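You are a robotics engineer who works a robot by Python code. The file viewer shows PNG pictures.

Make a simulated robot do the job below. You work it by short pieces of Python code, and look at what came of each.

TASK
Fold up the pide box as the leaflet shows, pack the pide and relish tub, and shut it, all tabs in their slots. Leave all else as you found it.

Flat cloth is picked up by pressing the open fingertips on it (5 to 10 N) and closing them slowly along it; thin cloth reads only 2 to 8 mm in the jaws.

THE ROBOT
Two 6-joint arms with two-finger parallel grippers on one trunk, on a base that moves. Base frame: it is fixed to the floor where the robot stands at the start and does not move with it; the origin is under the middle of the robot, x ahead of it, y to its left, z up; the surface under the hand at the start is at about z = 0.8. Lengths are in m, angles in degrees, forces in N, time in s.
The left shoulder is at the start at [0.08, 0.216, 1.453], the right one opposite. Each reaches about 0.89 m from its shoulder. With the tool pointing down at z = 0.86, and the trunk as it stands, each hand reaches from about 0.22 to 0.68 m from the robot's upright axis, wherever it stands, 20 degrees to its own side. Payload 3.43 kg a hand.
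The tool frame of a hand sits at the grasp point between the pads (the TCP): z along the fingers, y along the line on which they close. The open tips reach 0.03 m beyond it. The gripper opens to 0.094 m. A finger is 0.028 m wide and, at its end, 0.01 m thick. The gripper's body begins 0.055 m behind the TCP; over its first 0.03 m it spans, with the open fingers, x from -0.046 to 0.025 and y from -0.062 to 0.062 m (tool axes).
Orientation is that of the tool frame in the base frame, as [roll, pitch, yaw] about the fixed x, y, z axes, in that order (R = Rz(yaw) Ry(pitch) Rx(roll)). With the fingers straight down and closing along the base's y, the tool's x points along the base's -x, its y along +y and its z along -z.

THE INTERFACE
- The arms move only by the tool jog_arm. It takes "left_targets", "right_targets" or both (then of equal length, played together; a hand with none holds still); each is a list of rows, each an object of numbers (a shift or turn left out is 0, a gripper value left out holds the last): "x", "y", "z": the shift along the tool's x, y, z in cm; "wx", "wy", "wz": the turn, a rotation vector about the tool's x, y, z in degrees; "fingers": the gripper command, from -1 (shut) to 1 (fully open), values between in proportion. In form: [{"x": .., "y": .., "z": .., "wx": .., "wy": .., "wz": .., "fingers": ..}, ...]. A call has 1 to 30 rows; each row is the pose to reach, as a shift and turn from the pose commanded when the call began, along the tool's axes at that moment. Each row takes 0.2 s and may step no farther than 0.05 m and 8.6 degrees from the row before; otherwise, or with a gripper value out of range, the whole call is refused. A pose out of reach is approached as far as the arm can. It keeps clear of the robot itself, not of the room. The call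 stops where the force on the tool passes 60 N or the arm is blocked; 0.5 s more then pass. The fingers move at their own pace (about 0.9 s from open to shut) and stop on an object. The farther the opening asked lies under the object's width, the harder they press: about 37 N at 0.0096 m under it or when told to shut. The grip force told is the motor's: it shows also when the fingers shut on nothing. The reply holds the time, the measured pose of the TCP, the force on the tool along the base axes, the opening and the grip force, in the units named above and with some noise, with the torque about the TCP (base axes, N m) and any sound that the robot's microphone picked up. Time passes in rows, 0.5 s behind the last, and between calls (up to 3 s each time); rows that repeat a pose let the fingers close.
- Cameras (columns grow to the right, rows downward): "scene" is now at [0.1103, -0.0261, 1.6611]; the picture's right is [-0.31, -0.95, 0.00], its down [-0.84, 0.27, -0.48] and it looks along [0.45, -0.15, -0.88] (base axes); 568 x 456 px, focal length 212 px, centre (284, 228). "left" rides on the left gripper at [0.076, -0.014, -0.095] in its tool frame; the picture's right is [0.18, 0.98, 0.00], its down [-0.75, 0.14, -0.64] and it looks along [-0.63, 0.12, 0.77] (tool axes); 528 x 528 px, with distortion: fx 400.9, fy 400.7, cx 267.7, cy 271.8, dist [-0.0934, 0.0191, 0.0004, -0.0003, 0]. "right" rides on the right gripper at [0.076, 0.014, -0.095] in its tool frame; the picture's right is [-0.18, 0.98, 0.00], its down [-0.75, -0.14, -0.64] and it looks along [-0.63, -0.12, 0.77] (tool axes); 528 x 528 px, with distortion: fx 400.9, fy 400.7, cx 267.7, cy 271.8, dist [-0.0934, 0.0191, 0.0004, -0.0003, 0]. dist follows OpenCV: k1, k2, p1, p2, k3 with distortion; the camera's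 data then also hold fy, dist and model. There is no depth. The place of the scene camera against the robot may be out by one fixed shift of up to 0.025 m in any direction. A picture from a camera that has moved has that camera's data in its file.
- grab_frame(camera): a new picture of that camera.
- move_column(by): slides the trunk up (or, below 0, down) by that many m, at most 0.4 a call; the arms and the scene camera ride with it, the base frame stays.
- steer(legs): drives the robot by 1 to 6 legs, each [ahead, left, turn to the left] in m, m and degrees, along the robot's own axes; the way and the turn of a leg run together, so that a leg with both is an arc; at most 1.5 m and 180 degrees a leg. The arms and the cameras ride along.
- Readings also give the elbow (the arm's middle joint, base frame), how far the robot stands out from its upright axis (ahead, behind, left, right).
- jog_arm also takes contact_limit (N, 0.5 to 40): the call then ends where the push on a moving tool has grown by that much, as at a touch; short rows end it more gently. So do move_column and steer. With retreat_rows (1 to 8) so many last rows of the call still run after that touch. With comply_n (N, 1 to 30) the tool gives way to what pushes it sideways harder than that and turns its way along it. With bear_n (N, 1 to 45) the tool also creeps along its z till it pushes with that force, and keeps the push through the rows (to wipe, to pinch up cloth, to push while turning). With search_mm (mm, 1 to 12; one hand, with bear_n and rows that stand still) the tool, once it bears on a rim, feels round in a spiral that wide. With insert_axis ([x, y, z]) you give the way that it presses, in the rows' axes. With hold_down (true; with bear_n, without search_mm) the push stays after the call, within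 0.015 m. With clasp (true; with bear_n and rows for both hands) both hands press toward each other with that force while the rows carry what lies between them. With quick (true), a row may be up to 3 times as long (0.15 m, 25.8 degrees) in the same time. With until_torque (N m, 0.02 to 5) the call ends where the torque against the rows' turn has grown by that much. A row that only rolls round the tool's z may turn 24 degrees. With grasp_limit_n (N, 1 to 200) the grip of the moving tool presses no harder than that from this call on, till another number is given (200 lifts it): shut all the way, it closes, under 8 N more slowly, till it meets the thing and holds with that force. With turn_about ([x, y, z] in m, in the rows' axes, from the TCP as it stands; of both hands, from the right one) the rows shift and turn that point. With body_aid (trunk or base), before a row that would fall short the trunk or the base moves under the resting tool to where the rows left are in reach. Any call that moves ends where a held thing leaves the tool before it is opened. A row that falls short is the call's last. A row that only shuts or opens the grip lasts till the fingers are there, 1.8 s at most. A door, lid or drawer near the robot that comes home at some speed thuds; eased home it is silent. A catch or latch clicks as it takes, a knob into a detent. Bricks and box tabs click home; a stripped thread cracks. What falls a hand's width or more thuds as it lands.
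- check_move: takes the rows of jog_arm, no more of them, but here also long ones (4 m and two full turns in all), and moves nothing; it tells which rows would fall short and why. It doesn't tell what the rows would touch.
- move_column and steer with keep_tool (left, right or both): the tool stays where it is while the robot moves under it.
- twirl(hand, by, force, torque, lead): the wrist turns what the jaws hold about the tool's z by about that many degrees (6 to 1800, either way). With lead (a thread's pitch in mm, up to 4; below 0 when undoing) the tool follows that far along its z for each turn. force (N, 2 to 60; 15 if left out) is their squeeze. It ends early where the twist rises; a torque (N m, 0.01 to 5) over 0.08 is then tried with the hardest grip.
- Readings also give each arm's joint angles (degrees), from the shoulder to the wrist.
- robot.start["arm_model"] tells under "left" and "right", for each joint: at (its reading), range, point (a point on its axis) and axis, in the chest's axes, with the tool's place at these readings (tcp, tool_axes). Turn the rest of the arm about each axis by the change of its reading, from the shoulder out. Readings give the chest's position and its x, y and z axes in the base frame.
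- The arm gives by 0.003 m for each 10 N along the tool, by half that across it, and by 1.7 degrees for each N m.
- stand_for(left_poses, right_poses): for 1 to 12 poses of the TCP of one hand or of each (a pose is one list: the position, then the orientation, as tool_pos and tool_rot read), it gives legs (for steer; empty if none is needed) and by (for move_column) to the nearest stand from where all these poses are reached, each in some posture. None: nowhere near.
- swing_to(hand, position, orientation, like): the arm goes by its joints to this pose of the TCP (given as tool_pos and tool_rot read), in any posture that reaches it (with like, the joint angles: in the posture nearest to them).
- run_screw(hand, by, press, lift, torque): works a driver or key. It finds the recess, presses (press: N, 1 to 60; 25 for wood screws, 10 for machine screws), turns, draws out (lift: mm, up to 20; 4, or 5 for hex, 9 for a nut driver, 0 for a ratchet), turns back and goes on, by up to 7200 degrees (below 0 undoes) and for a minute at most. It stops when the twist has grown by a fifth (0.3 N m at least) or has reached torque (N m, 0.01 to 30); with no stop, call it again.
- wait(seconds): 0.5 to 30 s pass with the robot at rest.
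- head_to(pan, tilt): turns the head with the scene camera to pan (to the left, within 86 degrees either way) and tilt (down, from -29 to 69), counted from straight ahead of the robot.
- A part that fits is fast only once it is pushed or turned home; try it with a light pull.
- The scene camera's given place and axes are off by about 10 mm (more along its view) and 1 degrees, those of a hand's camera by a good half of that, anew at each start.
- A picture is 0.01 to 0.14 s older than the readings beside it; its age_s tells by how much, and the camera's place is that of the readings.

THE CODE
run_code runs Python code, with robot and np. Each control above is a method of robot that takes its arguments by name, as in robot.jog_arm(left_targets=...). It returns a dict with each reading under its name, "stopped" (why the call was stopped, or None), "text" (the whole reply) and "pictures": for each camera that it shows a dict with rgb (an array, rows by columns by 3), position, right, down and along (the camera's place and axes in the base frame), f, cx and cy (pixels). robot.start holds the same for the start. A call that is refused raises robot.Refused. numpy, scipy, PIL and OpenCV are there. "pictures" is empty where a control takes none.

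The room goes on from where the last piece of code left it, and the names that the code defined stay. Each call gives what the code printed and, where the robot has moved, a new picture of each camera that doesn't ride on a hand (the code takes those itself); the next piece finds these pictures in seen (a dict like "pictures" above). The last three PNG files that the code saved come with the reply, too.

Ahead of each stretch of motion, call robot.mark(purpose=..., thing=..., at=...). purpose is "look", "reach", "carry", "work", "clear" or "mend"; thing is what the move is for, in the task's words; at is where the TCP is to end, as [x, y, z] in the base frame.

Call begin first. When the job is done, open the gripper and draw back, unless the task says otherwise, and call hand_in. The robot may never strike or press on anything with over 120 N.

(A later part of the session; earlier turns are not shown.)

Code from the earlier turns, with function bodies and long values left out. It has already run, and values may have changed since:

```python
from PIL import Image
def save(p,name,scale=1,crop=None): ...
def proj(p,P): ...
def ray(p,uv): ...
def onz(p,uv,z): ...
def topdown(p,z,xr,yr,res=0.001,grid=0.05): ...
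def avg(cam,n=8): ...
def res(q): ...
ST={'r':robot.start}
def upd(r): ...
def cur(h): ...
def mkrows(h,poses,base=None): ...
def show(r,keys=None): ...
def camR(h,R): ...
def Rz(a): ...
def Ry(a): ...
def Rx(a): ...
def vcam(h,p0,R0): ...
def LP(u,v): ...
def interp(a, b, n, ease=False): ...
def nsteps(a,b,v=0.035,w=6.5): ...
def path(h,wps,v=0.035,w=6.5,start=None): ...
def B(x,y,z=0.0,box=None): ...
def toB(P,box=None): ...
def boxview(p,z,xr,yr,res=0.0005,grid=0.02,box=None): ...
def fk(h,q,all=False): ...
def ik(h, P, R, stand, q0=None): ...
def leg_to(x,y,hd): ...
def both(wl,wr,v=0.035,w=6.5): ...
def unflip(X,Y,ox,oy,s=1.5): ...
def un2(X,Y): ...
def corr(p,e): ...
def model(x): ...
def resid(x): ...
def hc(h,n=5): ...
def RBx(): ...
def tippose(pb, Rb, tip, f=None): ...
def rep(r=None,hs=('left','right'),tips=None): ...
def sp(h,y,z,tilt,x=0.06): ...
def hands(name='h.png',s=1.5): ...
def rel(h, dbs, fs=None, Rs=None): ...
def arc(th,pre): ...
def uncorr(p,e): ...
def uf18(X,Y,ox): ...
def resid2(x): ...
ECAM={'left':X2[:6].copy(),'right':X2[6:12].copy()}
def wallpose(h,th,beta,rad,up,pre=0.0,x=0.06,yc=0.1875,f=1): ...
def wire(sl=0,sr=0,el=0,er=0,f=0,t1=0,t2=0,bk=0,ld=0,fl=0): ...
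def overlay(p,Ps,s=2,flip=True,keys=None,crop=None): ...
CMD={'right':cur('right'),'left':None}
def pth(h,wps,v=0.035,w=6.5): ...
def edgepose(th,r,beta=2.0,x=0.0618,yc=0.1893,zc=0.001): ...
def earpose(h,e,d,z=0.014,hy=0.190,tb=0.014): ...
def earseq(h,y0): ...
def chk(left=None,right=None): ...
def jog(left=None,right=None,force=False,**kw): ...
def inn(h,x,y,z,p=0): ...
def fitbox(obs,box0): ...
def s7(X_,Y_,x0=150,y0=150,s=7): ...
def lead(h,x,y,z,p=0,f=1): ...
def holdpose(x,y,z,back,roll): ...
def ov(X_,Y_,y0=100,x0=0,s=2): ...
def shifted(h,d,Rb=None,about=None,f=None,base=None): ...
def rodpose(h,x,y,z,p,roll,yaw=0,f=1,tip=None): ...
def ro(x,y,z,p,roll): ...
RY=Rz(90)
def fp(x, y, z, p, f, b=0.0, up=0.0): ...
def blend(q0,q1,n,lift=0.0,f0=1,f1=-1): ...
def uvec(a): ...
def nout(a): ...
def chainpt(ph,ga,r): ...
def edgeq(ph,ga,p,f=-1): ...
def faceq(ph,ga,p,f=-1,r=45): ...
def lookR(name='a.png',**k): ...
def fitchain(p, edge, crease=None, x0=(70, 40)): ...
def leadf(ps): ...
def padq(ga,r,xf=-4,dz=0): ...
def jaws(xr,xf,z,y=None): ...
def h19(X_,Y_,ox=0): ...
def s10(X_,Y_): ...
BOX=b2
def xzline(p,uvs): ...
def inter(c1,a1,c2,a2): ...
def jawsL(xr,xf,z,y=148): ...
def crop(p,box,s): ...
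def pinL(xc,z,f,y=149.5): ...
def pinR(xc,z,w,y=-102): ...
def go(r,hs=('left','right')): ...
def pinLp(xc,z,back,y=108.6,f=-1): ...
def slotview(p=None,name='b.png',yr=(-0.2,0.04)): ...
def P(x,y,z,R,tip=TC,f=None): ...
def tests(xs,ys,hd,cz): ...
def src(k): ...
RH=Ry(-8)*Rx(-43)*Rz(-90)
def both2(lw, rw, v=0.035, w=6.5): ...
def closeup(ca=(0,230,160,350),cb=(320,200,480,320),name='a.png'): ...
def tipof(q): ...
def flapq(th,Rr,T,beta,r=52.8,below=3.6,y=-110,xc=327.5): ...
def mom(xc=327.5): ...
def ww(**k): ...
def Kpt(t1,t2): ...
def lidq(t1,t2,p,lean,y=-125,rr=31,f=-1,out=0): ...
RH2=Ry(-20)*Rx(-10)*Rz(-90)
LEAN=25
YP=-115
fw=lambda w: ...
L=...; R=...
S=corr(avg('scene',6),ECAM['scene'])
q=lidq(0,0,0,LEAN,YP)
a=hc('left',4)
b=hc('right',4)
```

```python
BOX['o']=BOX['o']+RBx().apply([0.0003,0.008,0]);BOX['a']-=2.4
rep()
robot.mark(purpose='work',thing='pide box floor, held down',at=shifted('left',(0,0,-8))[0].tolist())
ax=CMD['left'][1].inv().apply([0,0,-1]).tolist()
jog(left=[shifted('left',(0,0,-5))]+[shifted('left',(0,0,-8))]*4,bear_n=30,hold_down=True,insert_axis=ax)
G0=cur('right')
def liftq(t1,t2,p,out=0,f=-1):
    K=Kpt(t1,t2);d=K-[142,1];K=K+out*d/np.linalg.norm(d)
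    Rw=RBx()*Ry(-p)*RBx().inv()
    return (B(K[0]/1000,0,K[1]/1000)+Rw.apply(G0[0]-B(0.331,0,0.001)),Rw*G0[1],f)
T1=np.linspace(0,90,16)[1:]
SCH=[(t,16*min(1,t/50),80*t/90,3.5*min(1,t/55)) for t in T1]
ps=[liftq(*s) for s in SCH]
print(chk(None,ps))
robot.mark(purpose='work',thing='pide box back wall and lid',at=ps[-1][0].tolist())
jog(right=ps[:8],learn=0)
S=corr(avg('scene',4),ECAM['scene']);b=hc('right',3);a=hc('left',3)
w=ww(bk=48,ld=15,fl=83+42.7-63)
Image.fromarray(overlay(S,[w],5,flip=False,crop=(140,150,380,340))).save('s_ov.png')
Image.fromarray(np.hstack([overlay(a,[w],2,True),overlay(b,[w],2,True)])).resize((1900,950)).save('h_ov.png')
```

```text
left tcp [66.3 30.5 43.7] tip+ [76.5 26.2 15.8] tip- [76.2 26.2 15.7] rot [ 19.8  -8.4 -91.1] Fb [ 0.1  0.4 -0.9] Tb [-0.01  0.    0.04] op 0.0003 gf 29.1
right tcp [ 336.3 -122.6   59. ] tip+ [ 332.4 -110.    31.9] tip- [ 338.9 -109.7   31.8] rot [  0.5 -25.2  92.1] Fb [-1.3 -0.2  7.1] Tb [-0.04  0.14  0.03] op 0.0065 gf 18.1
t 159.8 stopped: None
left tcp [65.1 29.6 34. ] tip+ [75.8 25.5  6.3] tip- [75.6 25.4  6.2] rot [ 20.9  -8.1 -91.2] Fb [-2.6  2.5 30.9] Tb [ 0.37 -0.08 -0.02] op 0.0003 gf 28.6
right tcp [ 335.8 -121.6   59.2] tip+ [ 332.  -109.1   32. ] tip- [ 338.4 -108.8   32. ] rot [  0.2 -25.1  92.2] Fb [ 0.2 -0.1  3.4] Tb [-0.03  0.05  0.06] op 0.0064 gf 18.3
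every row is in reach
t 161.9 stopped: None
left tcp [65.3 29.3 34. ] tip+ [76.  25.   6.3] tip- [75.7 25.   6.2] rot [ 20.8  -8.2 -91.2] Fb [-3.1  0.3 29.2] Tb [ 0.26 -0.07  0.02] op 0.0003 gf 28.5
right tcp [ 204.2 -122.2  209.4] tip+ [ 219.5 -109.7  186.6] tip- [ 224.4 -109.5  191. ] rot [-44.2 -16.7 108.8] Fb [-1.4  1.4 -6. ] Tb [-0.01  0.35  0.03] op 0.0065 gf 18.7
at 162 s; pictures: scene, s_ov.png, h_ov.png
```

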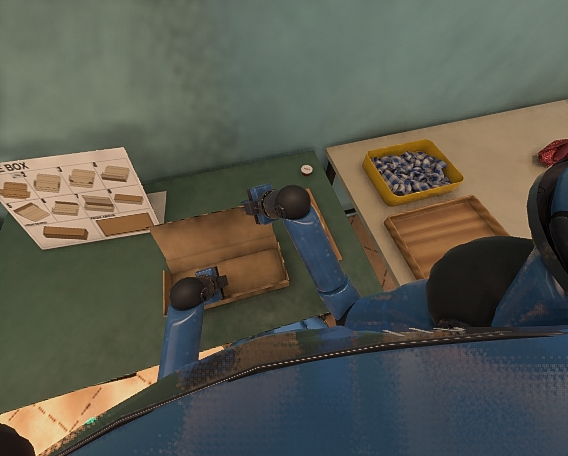

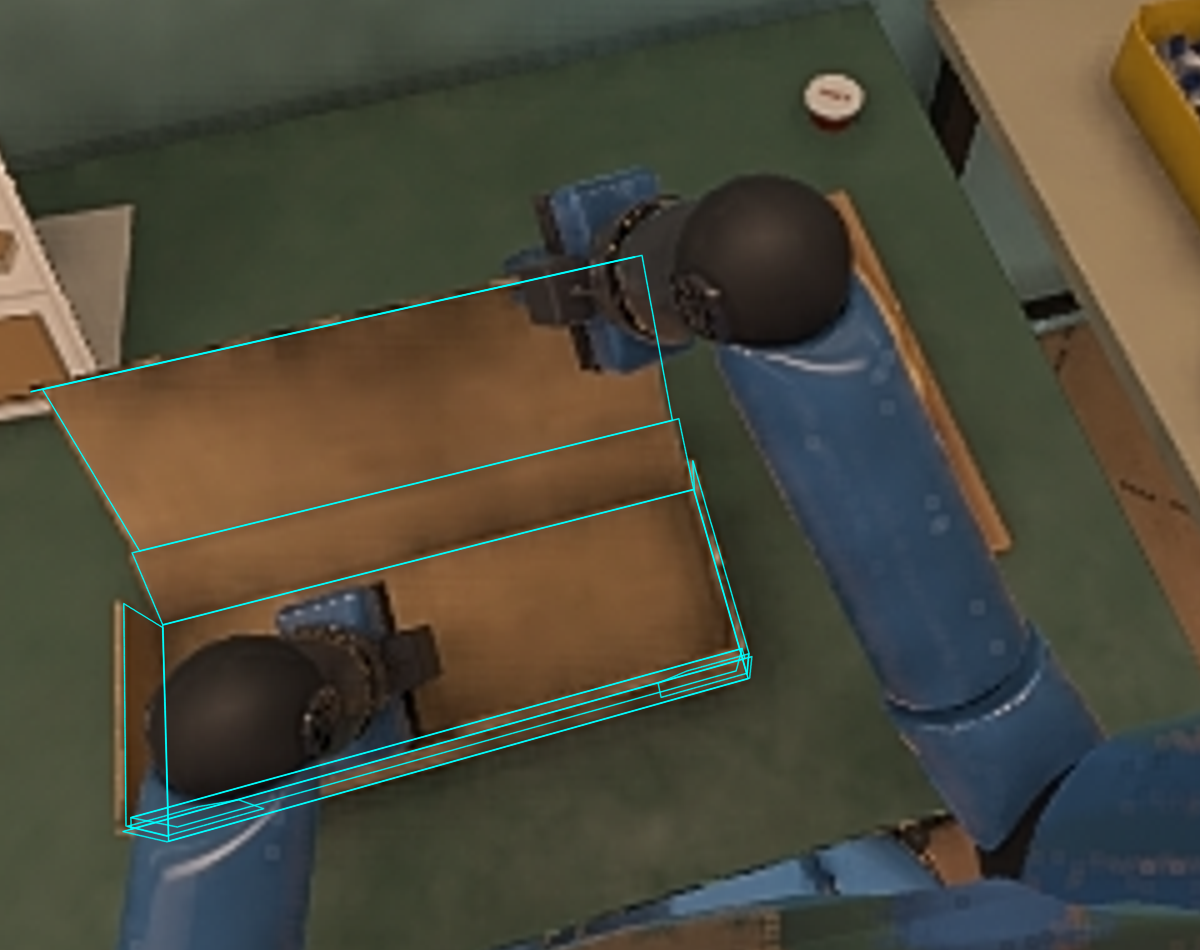

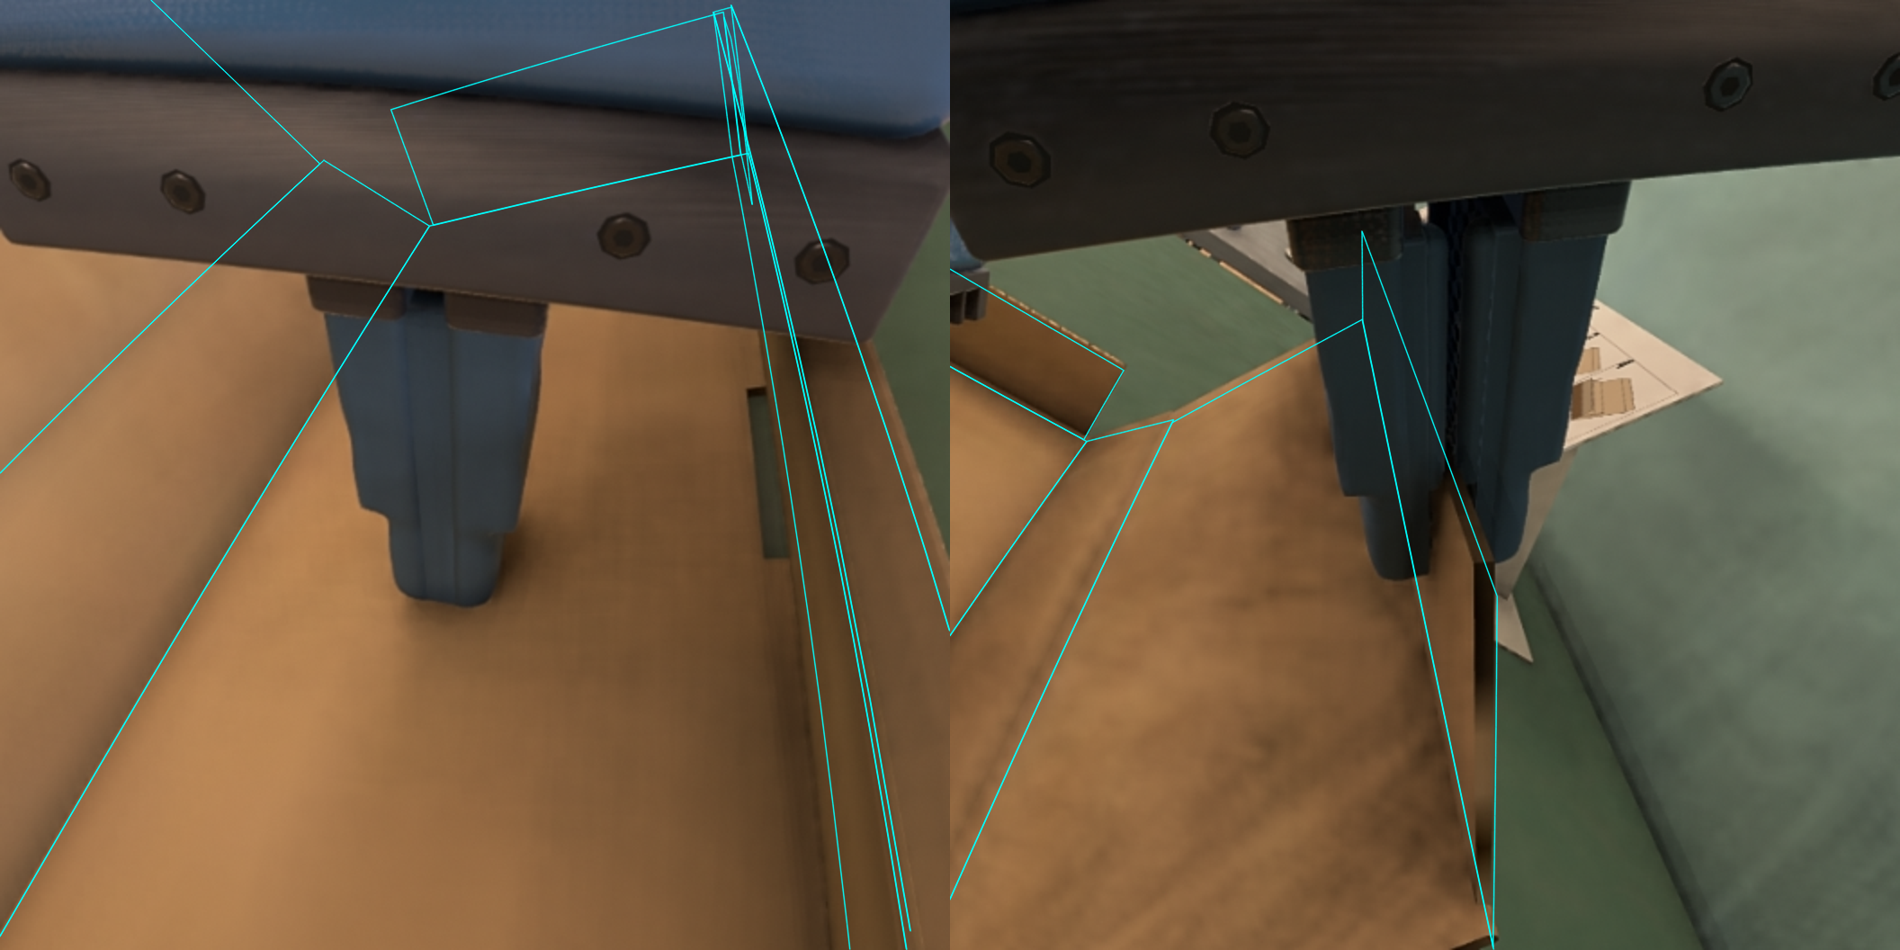

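```python
jog(right=ps[8:14]+[liftq(88,16,78,3.5)],learn=0)
S=corr(avg('scene',4),ECAM['scene']);b=hc('right',3);a=hc('left',3)
w=ww(bk=90,ld=13,fl=83+78-103)
Image.fromarray(overlay(S,[w],5,flip=False,crop=(140,150,380,340))).save('s_ov.png')
Image.fromarray(np.hstack([overlay(a,[w],2,True),overlay(b,[w],2,True)])).resize((1900,950)).save('h_ov.png')
```

```text
t 163.8 stopped: None
left tcp [64.5 29.2 33. ] tip+ [75.1 25.1  5.3] tip- [74.9 25.1  5.2] rot [ 20.7  -8.1 -91.1] Fb [-5.1 -0.6 31.2] Tb [ 0.25 -0.06  0.07] op 0.0003 gf 28.7
right tcp [  55.5 -120.9  203.7] tip+ [  81.1 -108.4  194. ] tip- [  82.6 -108.1  200.2] rot [-77.2  -3.4 114.8] Fb [ 4.   3.2 -7.7] Tb [ 0.    0.33 -0.05] op 0.0064 gf 18.0
at 164 s; pictures: scene, s_ov.png, h_ov.png
```

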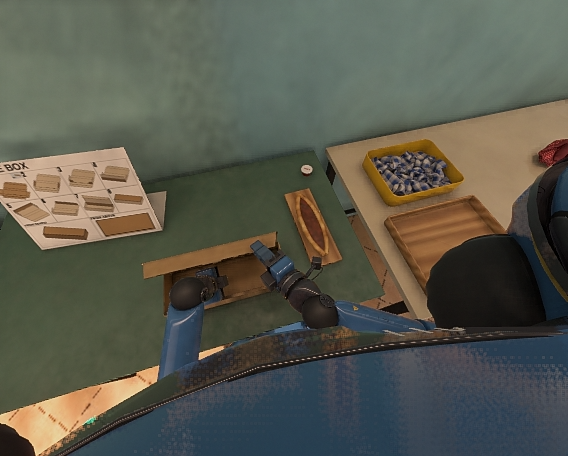

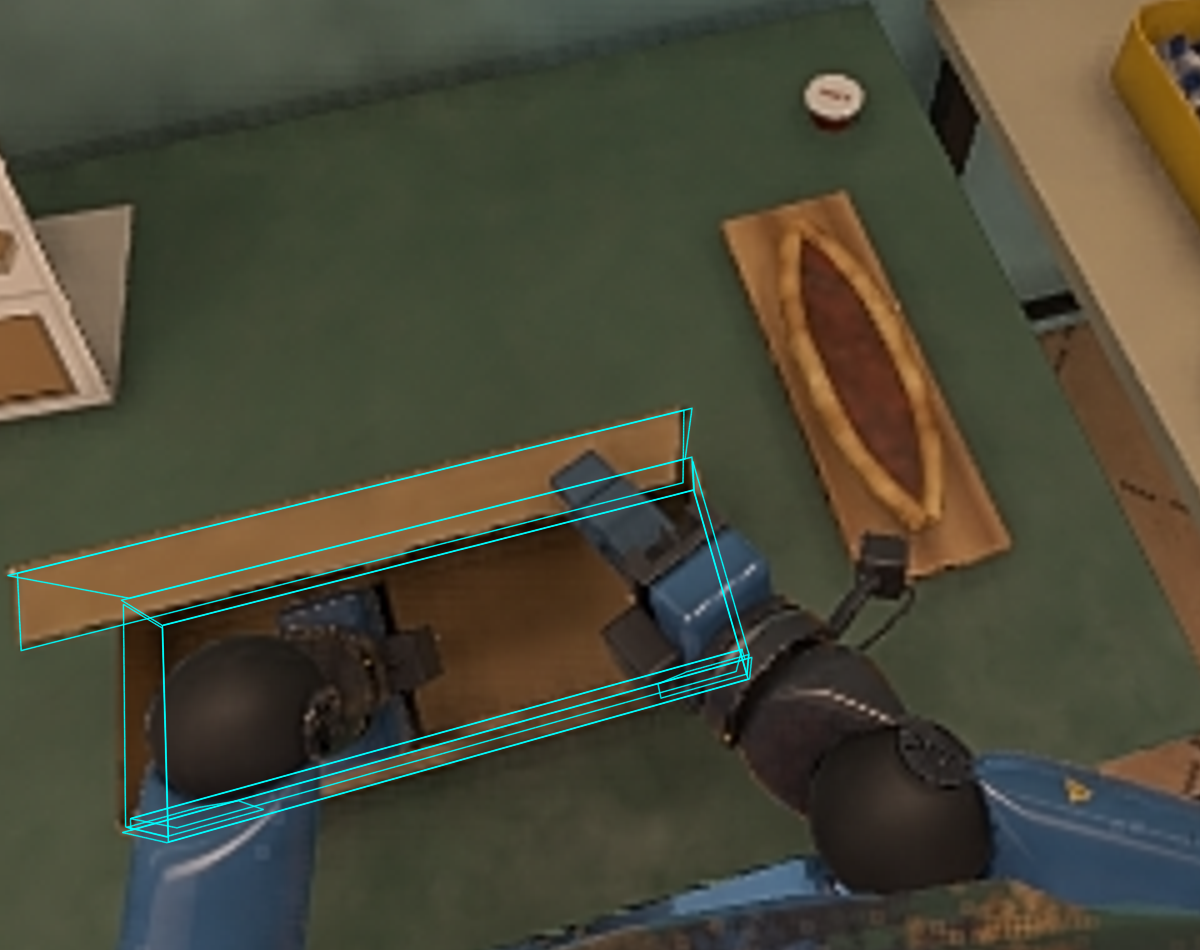

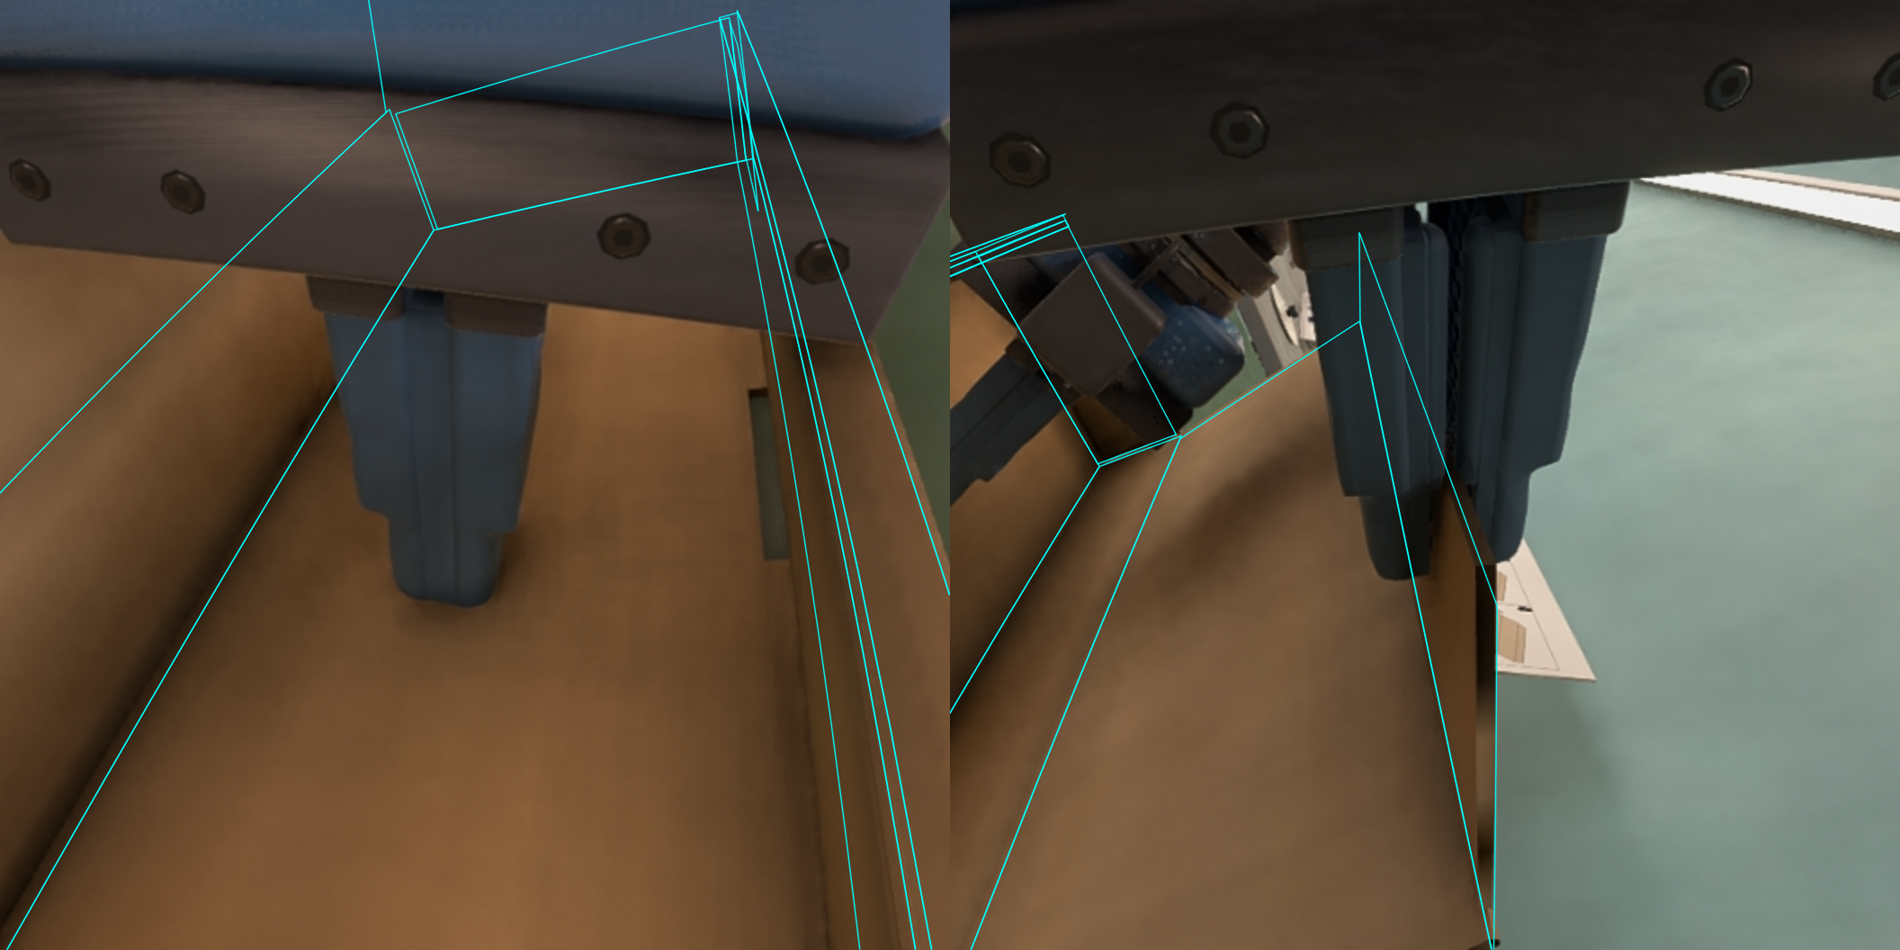

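```python
S9=corr(avg('scene',12),ECAM['scene'])
Image.fromarray(np.hstack([boxview(S9,z,(0.0,0.5),(-0.46,-0.24),res=0.0005,grid=0.02) for z in (0.0,0.01,0.028)])).save('a.png')
robot.mark(purpose='work',thing='pide box back wall and lid',at=liftq(52,2,42,0)[0].tolist())
back=[(84,14,74,3),(78,12,68,2.5),(72,9,61.5,2),(66,7,55,1.5),(60,5,48.5,1),(55,3,43,0.5),(51,2,39,0.3)]
jog(right=[liftq(*s) for s in back],learn=0)
r=go(robot.wait(seconds=0.5)) if False else None
b=hc('right',3);a=hc('left',3)
w=ww(bk=51,ld=2,fl=83+39-53)
Image.fromarray(np.hstack([overlay(a,[w],2,True),overlay(b,[w],2,True)])).resize((1900,950)).save('h_ov.png')
```

```text
t 165.8 stopped: None
left tcp [65.  29.3 33. ] tip+ [75.7 25.2  5.3] tip- [75.4 25.2  5.2] rot [ 20.7  -8.  -91. ] Fb [-1.1  0.3 30.1] Tb [ 0.29 -0.09  0.04] op 0.0003 gf 28.6
right tcp [ 224.2 -122.1  199.5] tip+ [ 238.4 -109.4  176.2] tip- [ 242.8 -109.2  179.6] rot [-40.8 -18.  108.1] Fb [-1.7 -3.7 -1.4] Tb [0.13 0.11 0.08] op 0.0056 gf 37.2
at 166 s; pictures: scene, a.png, h_ov.png
```

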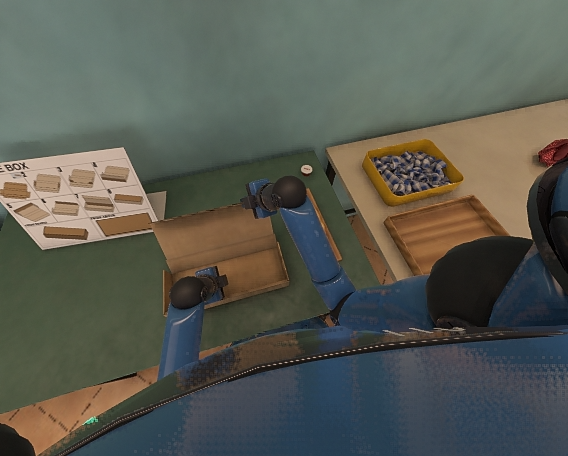

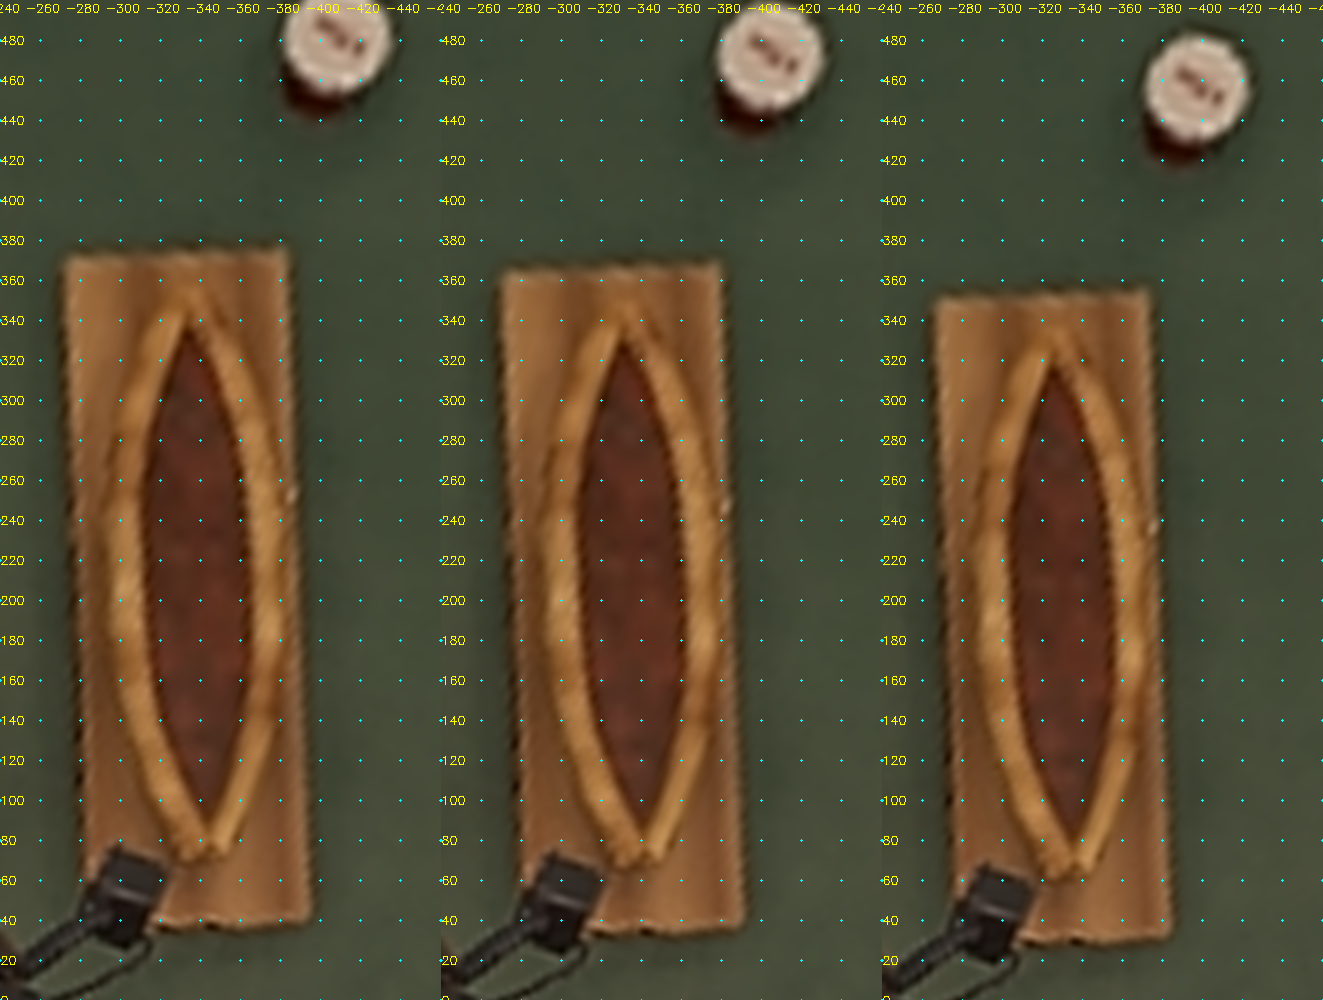

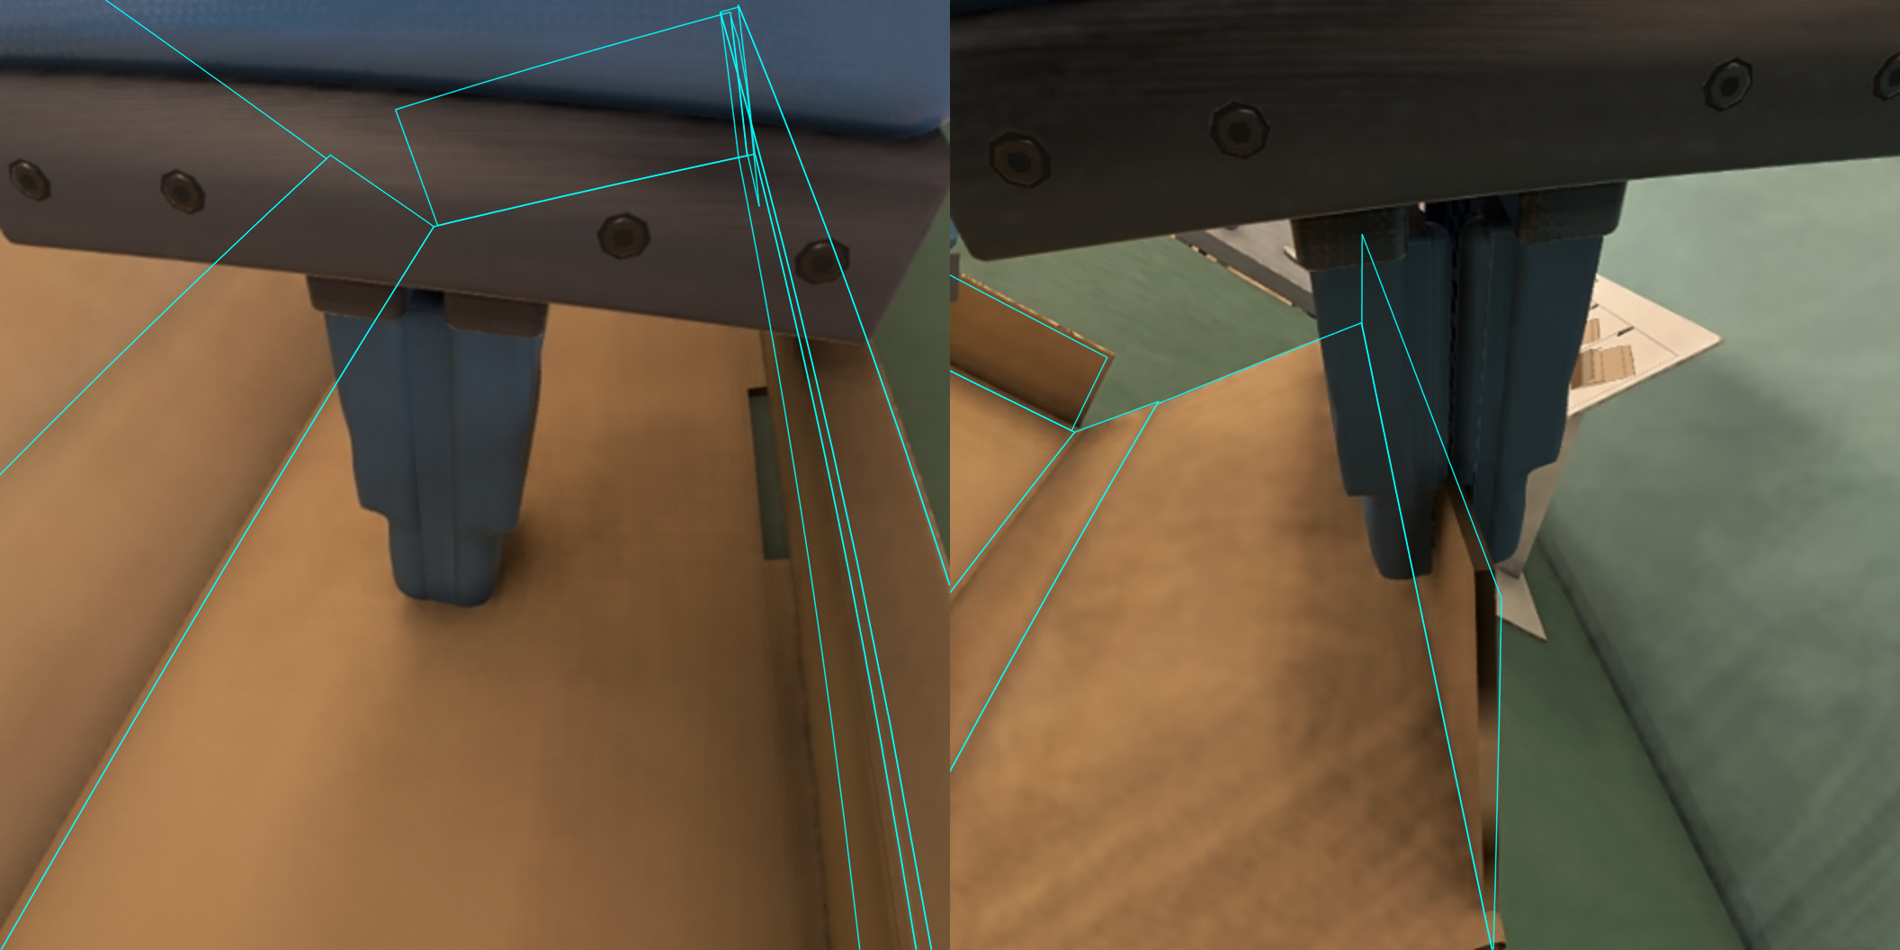

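```python
r=ST['r'];cp=np.array(r['chest position']);st=[cp[0],cp[1],r['robot x, y, heading'][2]]
print(toB(cp)*1000,st[2]-BOX['a'])
def hl(x,y,z,p,w=30,lean=0): return P(x,y,z,Ry(-p)*Rx(-lean)*Rz(-90),tip=[0,w/2000,0.03],f=fw(w))
def rr(x,y,z,p,w=94): return fp(x,y,z,p,fw(w))
qR=[0,30,0,70,0,-100,-80]
for cz in [1.325,1.40,1.45]:
    print(cz)
    for n,h,q in [('hold40','left',hl(2,140,57,40)),('hold35','left',hl(2,140,57,35)),('holdup','left',hl(20,110,85,32)),
                  ('pide','right',P(203,-330,11,Rz(2))),('pidehover','right',P(203,-330,75,Rz(2))),('pidemid','right',P(120,-180,75,Rz(50))),('pideover','right',P(80,30,70,RY)),('pideplace','right',P(80,30,3,RY)),
                  ('tub','right',P(455,-397,6,Rz(-8)*Ry(-20))),('tubover','right',P(80,-145,70,Rz(85)*Ry(-20))),('tubplace','right',P(80,-145,8,Rz(85)*Ry(-20))),
                  ('A0','right',rr(265,10,125,10)),('A1','right',rr(120,10,163,25)),('A2','right',rr(48,10,105,15,60)),('A3','right',rr(48,10,95,30,35)),('A4','right',rr(38,10,60,10,60))]:
        o=ik(h,q[0],q[1],st+[cz],r['left_joint angles'] if h=='left' else (qR if n[:4] not in('pide','tub') else [0,20,0,90,0,-100,0]));print('  %-10s'%n,*o)
```

```text
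[-272.1463  -99.1702  524.3   ] 2.627739541634183
1.325
  hold40     [  23.  -53.    0.  141.   21.  -52. -123.] 0.0 [-0.17  0.11 -0.25] [ 0.12  0.23 -0.3 ]
  hold35     [  17.  -51.    0.  143.   13.  -59. -113.] 0.0 [-0.17  0.14 -0.26] [ 0.14  0.23 -0.28]
  holdup     [-10. -46.   0. 147.  -4. -69. -83.] 4.5 [-0.15  0.25 -0.28] [ 0.16  0.2  -0.25]
  pide       [   5.    6.    0.  104.    0. -111.   -5.] 0.0 [ 0.16 -0.22 -0.36] [ 0.46 -0.25 -0.28]
  pidehover  [   5.    6.    0.  115.    0. -115.   -5.] 20.0 [ 0.16 -0.22 -0.36] [ 0.45 -0.25 -0.23]
  pidemid    [ -21.   -3.    0.  125.    0. -115.  -27.] 23.6 [ 0.1  -0.21 -0.36] [ 0.37 -0.11 -0.23]
  pideover   [ -50.   14.    0.  104.    0. -115.  -38.] 11.1 [ 0.16 -0.12 -0.34] [ 0.35  0.11 -0.23]
  pideplace  [ -50.   13.    0.   94.    0. -107.  -38.] 0.0 [ 0.15 -0.13 -0.35] [ 0.36  0.11 -0.29]
  tub        [ 10.  36.   0.  55.  -0. -72.   0.] 0.0 [ 0.32 -0.26 -0.27] [ 0.63 -0.32 -0.3 ]
  tubover    [ -16.   -9.    0.  130.   20. -111.  -58.] 0.0 [ 0.06 -0.22 -0.36] [ 0.34 -0.14 -0.23]
  tubplace   [ -16.  -13.    0.  121.   19. -100.  -62.] 0.0 [ 0.04 -0.23 -0.36] [ 0.34 -0.14 -0.3 ]
  A0         [ -39.   26.    0.   95.   -7. -114.  -52.] 0.0 [ 0.23 -0.09 -0.31] [ 0.45  0.09 -0.18]
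  A1         [ -61.    8.    0.  123.  -25. -115.  -41.] 6.1 [ 0.12 -0.14 -0.35] [ 0.25  0.09 -0.17]
  A2         [ -64.    4.    0.  122.  -16. -115.  -32.] 10.4 [ 0.11 -0.16 -0.36] [ 0.23  0.09 -0.21]
  A3         [ -70.    1.    0.  119.  -30. -108.  -30.] 0.0 [ 0.09 -0.18 -0.36] [ 0.19  0.1  -0.23]
  A4         [ -62.    3.    0.  116.  -10. -114.  -30.] 0.0 [ 0.11 -0.16 -0.36] [ 0.24  0.1  -0.24]
1.4
  hold40     [  23.  -50.    0.  126.   24.  -42. -129.] 0.0 [-0.15  0.12 -0.26] [ 0.12  0.23 -0.37]
  hold35     [  17.  -48.    0.  129.   15.  -48. -116.] 0.0 [-0.16  0.15 -0.27] [ 0.14  0.23 -0.36]
  holdup     [ -9. -45.   0. 134.  -4. -57. -82.] 0.0 [-0.15  0.25 -0.28] [ 0.16  0.2  -0.32]
  pide       [  5.   5.   0.  93.   0. -97.  -5.] 0.0 [ 0.15 -0.22 -0.36] [ 0.46 -0.25 -0.35]
  pidehover  [   5.    6.    0.  103.    0. -109.   -5.] 0.0 [ 0.15 -0.22 -0.36] [ 0.46 -0.25 -0.29]
  pidemid    [ -21.   -3.    0.  113.    0. -110.  -27.] 0.0 [ 0.1  -0.21 -0.36] [ 0.39 -0.1  -0.29]
  pideover   [ -50.   13.    0.   93.    0. -106.  -38.] 0.0 [ 0.15 -0.13 -0.35] [ 0.36  0.11 -0.29]
  pideplace  [-50.  12.   0.  82.   0. -94. -38.] 0.0 [ 0.15 -0.13 -0.35] [ 0.36  0.11 -0.36]
  tub        [ 10.  42.   0.  31.  -0. -53.   0.] 0.0 [ 0.35 -0.26 -0.24] [ 0.63 -0.32 -0.37]
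  tubover    [-16. -13.   0. 119.  18. -97. -63.] 0.0 [ 0.04 -0.23 -0.36] [ 0.34 -0.14 -0.31]
  tubplace   [-16. -14.   0. 109.  18. -87. -66.] 0.0 [ 0.03 -0.23 -0.36] [ 0.34 -0.14 -0.37]
  A0         [ -39.   22.    0.   87.   -7. -102.  -50.] 0.0 [ 0.21 -0.11 -0.32] [ 0.45  0.09 -0.25]
  A1         [ -61.    4.    0.  114.  -23. -105.  -35.] 0.0 [ 0.11 -0.16 -0.36] [ 0.25  0.1  -0.24]
  A2         [ -64.    1.    0.  111.  -14. -106.  -28.] 0.0 [ 0.1  -0.18 -0.36] [ 0.24  0.1  -0.28]
  A3         [-70.  -3.   0. 109. -29. -96. -23.] 0.0 [ 0.09 -0.2  -0.36] [ 0.19  0.1  -0.31]
  A4         [ -62.    0.    0.  105.   -9. -101.  -27.] 0.0 [ 0.1  -0.18 -0.36] [ 0.24  0.1  -0.31]
1.45
  hold40     [  23.  -47.    0.  116.   28.  -36. -134.] 0.0 [-0.14  0.12 -0.28] [ 0.12  0.23 -0.42]
  hold35     [  17.  -45.    0.  118.   17.  -41. -119.] 0.0 [-0.14  0.15 -0.28] [ 0.14  0.23 -0.41]
  holdup     [ -9. -43.   0. 125.  -5. -49. -81.] 0.0 [-0.14  0.25 -0.29] [ 0.16  0.2  -0.37]
  pide       [  5.   5.   0.  83.   0. -88.  -5.] 0.0 [ 0.15 -0.22 -0.36] [ 0.46 -0.25 -0.4 ]
  pidehover  [   5.    5.    0.   95.    0. -100.   -5.] 0.0 [ 0.15 -0.22 -0.36] [ 0.46 -0.25 -0.34]
  pidemid    [ -21.   -4.    0.  105.    0. -101.  -27.] 0.0 [ 0.09 -0.21 -0.36] [ 0.39 -0.1  -0.34]
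  pideover   [-50.  12.   0.  85.   0. -97. -38.] 0.0 [ 0.15 -0.13 -0.35] [ 0.36  0.11 -0.34]
  pideplace  [-50.  13.   0.  72.   0. -85. -38.] 0.0 [ 0.16 -0.13 -0.34] [ 0.36  0.11 -0.41]
  tub        [ 10.  47.   0.  12.  -0. -36.   0.] 17.2 [ 0.36 -0.27 -0.22] [ 0.61 -0.31 -0.42]
  tubover    [-16. -14.   0. 111.  18. -89. -66.] 0.0 [ 0.03 -0.23 -0.36] [ 0.34 -0.14 -0.36]
  tubplace   [-16. -13.   0.  99.  19. -78. -69.] 0.0 [ 0.04 -0.23 -0.36] [ 0.34 -0.14 -0.42]
  A0         [-39.  21.   0.  80.  -7. -93. -49.] 0.0 [ 0.21 -0.11 -0.33] [ 0.45  0.09 -0.3 ]
  A1         [-61.   1.   0. 107. -22. -97. -32.] 0.0 [ 0.1  -0.18 -0.36] [ 0.25  0.1  -0.29]
  A2         [-64.  -1.   0. 104. -14. -97. -26.] 0.0 [ 0.09 -0.19 -0.36] [ 0.24  0.1  -0.33]
  A3         [-70.  -3.   0. 101. -29. -88. -18.] 0.0 [ 0.09 -0.2  -0.36] [ 0.19  0.1  -0.36]
  A4         [-62.  -0.   0.  97.  -9. -92. -26.] 0.0 [ 0.1  -0.18 -0.36] [ 0.24  0.1  -0.36]
at 166 s; pictures: none, as the robot has not moved
```

```python
p,R=CMD['right'];zt=R.apply([0,0,1])
robot.mark(purpose='clear',thing='lid flap of the pide box',at=(p-zt*0.022+[0,0,0.075]).tolist())
jog(right=[(p,R,fw(30)),(p-zt*0.003,R,fw(60)),(p-zt*0.012,R,1),(p-zt*0.024,R,1)],learn=0)
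r=go(robot.move_column(by=0.075))
print(r['chest position'],r.get('left_still pressing with'))
for h in ['left','right']: CMD[h]=cur(h)
S=corr(avg('scene',6),ECAM['scene']);b=hc('right',3);a=hc('left',3)
w=ww(bk=51,ld=2,fl=71)
Image.fromarray(overlay(S,[w],5,flip=False,crop=(140,150,380,340))).save('s_ov.png')
Image.fromarray(np.hstack([overlay(a,[w],2,True),overlay(b,[w],2,True)])).resize((1900,950)).save('h_ov.png')
```

```text
t 168.9 stopped: None
left tcp [65.  29.4 33. ] tip+ [75.7 25.3  5.3] tip- [75.4 25.3  5.2] rot [ 20.7  -8.1 -91.1] Fb [-2.1 -0.8 30.2] Tb [ 0.29 -0.14  0.04] op 0.0003 gf 28.7
right tcp [ 210.6 -130.9  218.2] tip+ [ 190.6 -120.   167.3] tip- [ 263.9 -116.2  226.2] rot [-41.2 -18.1 108.1] Fb [-0.1  0.7  0.5] Tb [-0.03  0.01 -0.01] op 0.0941 gf 0.0
t 170.4 stopped: None
left tcp [65.4 29.1 95.3] tip+ [75.6 24.9 67.4] tip- [75.3 24.9 67.3] rot [ 19.7  -8.3 -91. ] Fb [0.3 0.1 0. ] Tb [0.04 0.01 0.02] op 0.0003 gf 28.2
right tcp [ 211.6 -130.1  291.1] tip+ [ 191.6 -119.   240.2] tip- [ 264.9 -115.6  299.1] rot [-41.2 -18.2 107.9] Fb [ 0.3 -1.  -0.1] Tb [ 0.01  0.04 -0.02] op 0.0941 gf 0.1
[0.2975, -0.3836, 1.3995] None
at 170 s; pictures: scene, s_ov.png, h_ov.png
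```

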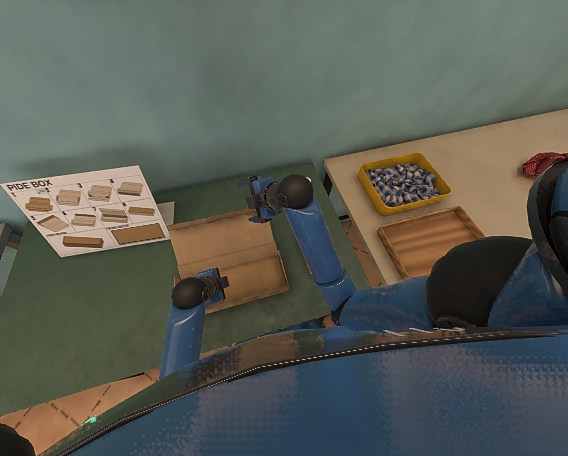

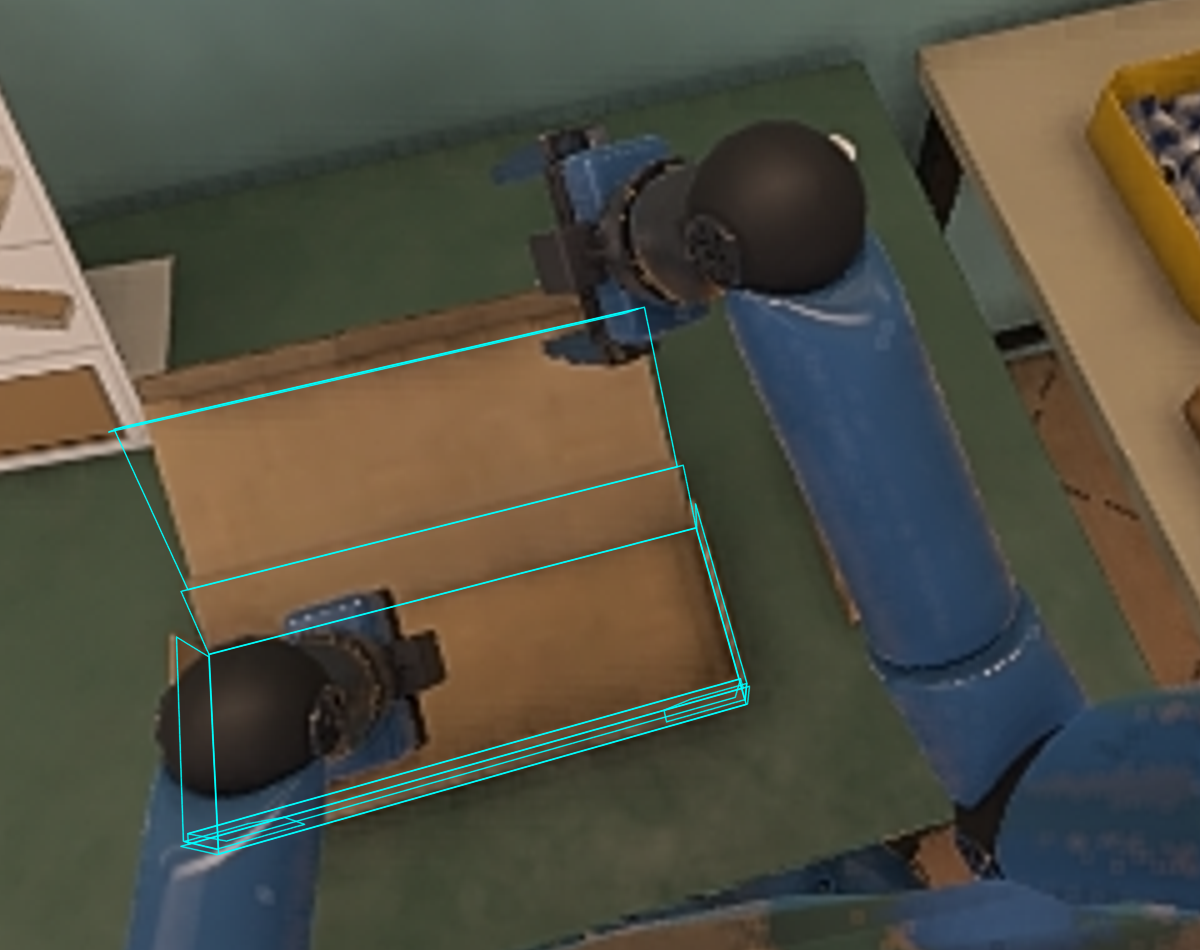

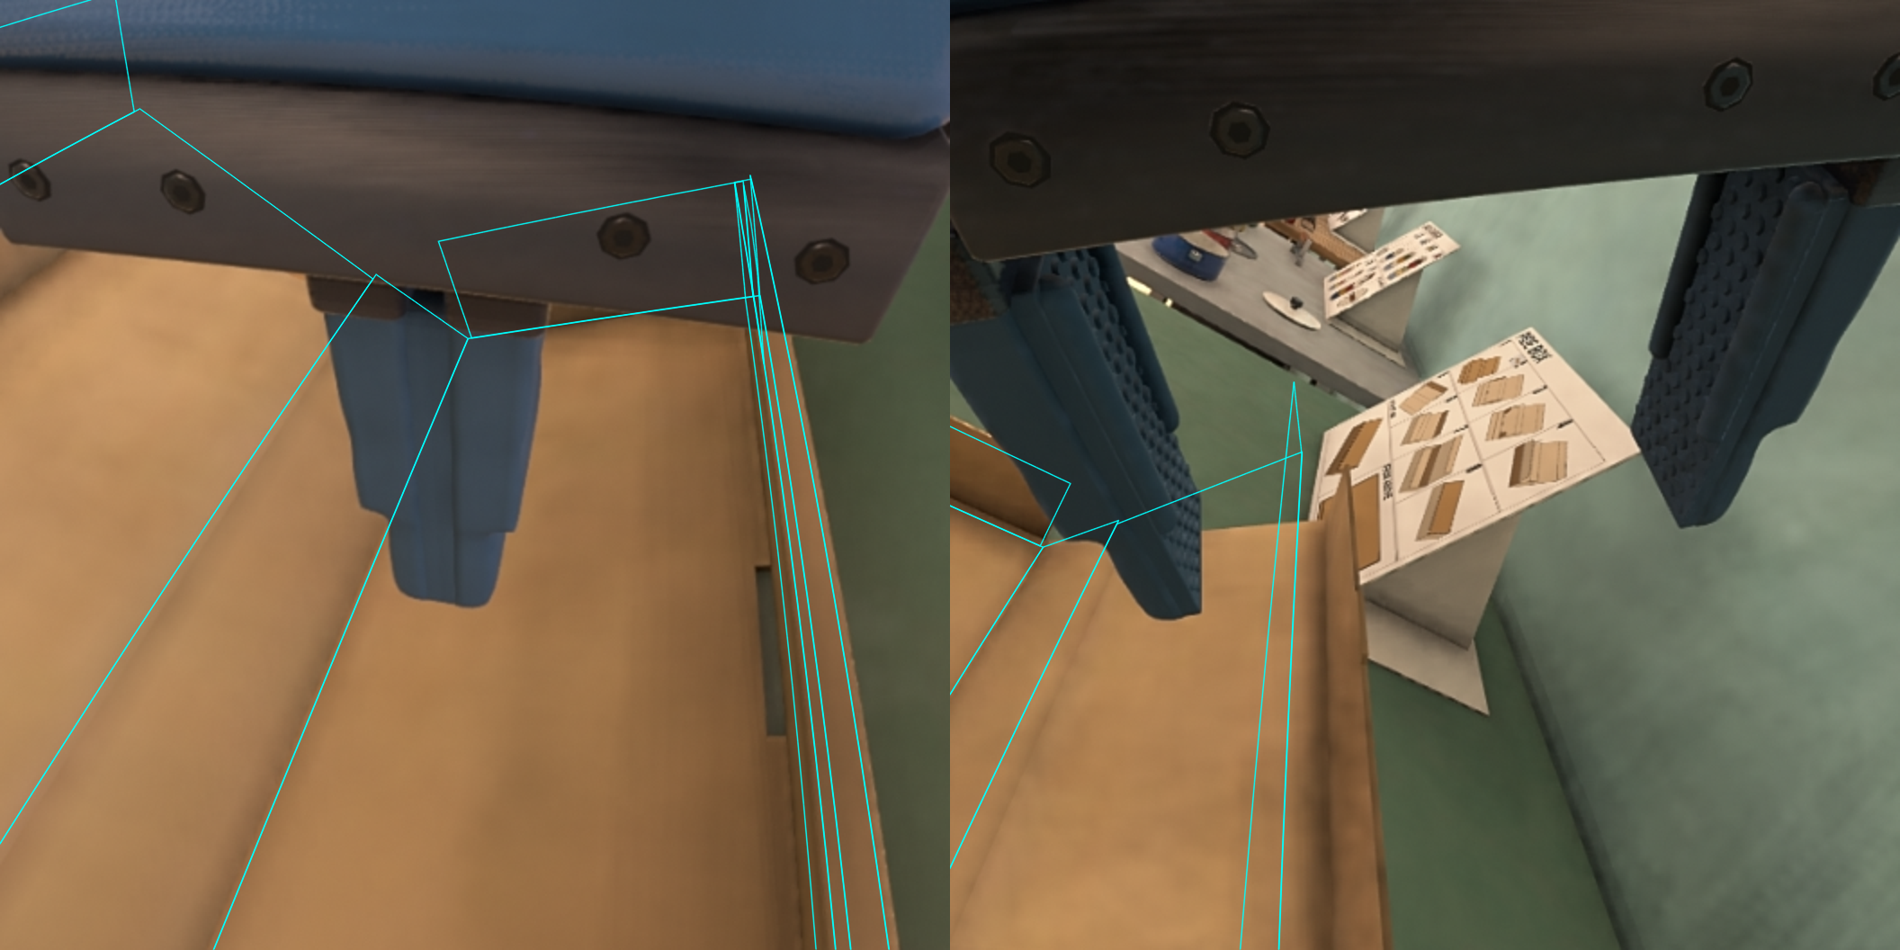

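```python
hov=P(203,-330,58,Rz(2),f=1)
mid=interp(CMD['right'],hov,2)[0]
mid=(mid[0]+RBx().apply([0,-0.04,0.02]),mid[1],1)
L,R=both2([hl(55,65,84,26,10,6),hl(10,130,78,35,26,1),hl(2,145,68,37,30)],[mid,hov],v=0.035,w=7.2)
print(len(L),chk(L,R))
robot.mark(purpose='reach',thing='pide',at=hov[0].tolist())
jog(left=L,right=R,learn=1)
b=hc('right',6);a=hc('left',6)
w=ww(bk=36,ld=0,fl=71)
Image.fromarray(np.hstack([overlay(a,[w],2,True),overlay(b,[w],2,True)])).resize((1900,950)).save('h_ov.png')
Image.fromarray(np.hstack([boxview(b,z,(0.1,0.5),(-0.44,-0.26),res=0.0003,grid=0.01) for z in (0.011,0.022,0.032)])).save('a.png')
RP=b
```

```text
16 left hand would fall short: row 14, 15, 16 (row 14: the arm would meet the robot's body; short by 0.003 m and 0.0 degrees; no clear posture reaches the last pose from here; it does with the base 0.0 m ahead and 0.1 to the left; it does with the tool turned by [-3.0, 15.0, 0.0] degrees about the base axes; with body_aid the robot looks for a place from which the rows are in reach)
Traceback (most recent call last):
  File "code112", line 7, in <module>
    jog(left=L,right=R,learn=1)
    ~~~^^^^^^^^^^^^^^^^^^^^^^^^
  File "code31", line 9, in jog
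    if 'every row is in reach' not in t and not force: raise RuntimeError(t)
                                                       ^^^^^^^^^^^^^^^^^^^^^
RuntimeError: left hand would fall short: row 14, 15, 16 (row 14: the arm would meet the robot's body; short by 0.003 m and 0.0 degrees; no clear posture reaches the last pose from here; it does with the base 0.0 m ahead and 0.1 to the left; it does with the tool turned by [-3.0, 15.0, 0.0] degrees about the base axes; with body_aid the robot looks for a place from which the rows are in reach)
at 170 s; pictures: scene
```

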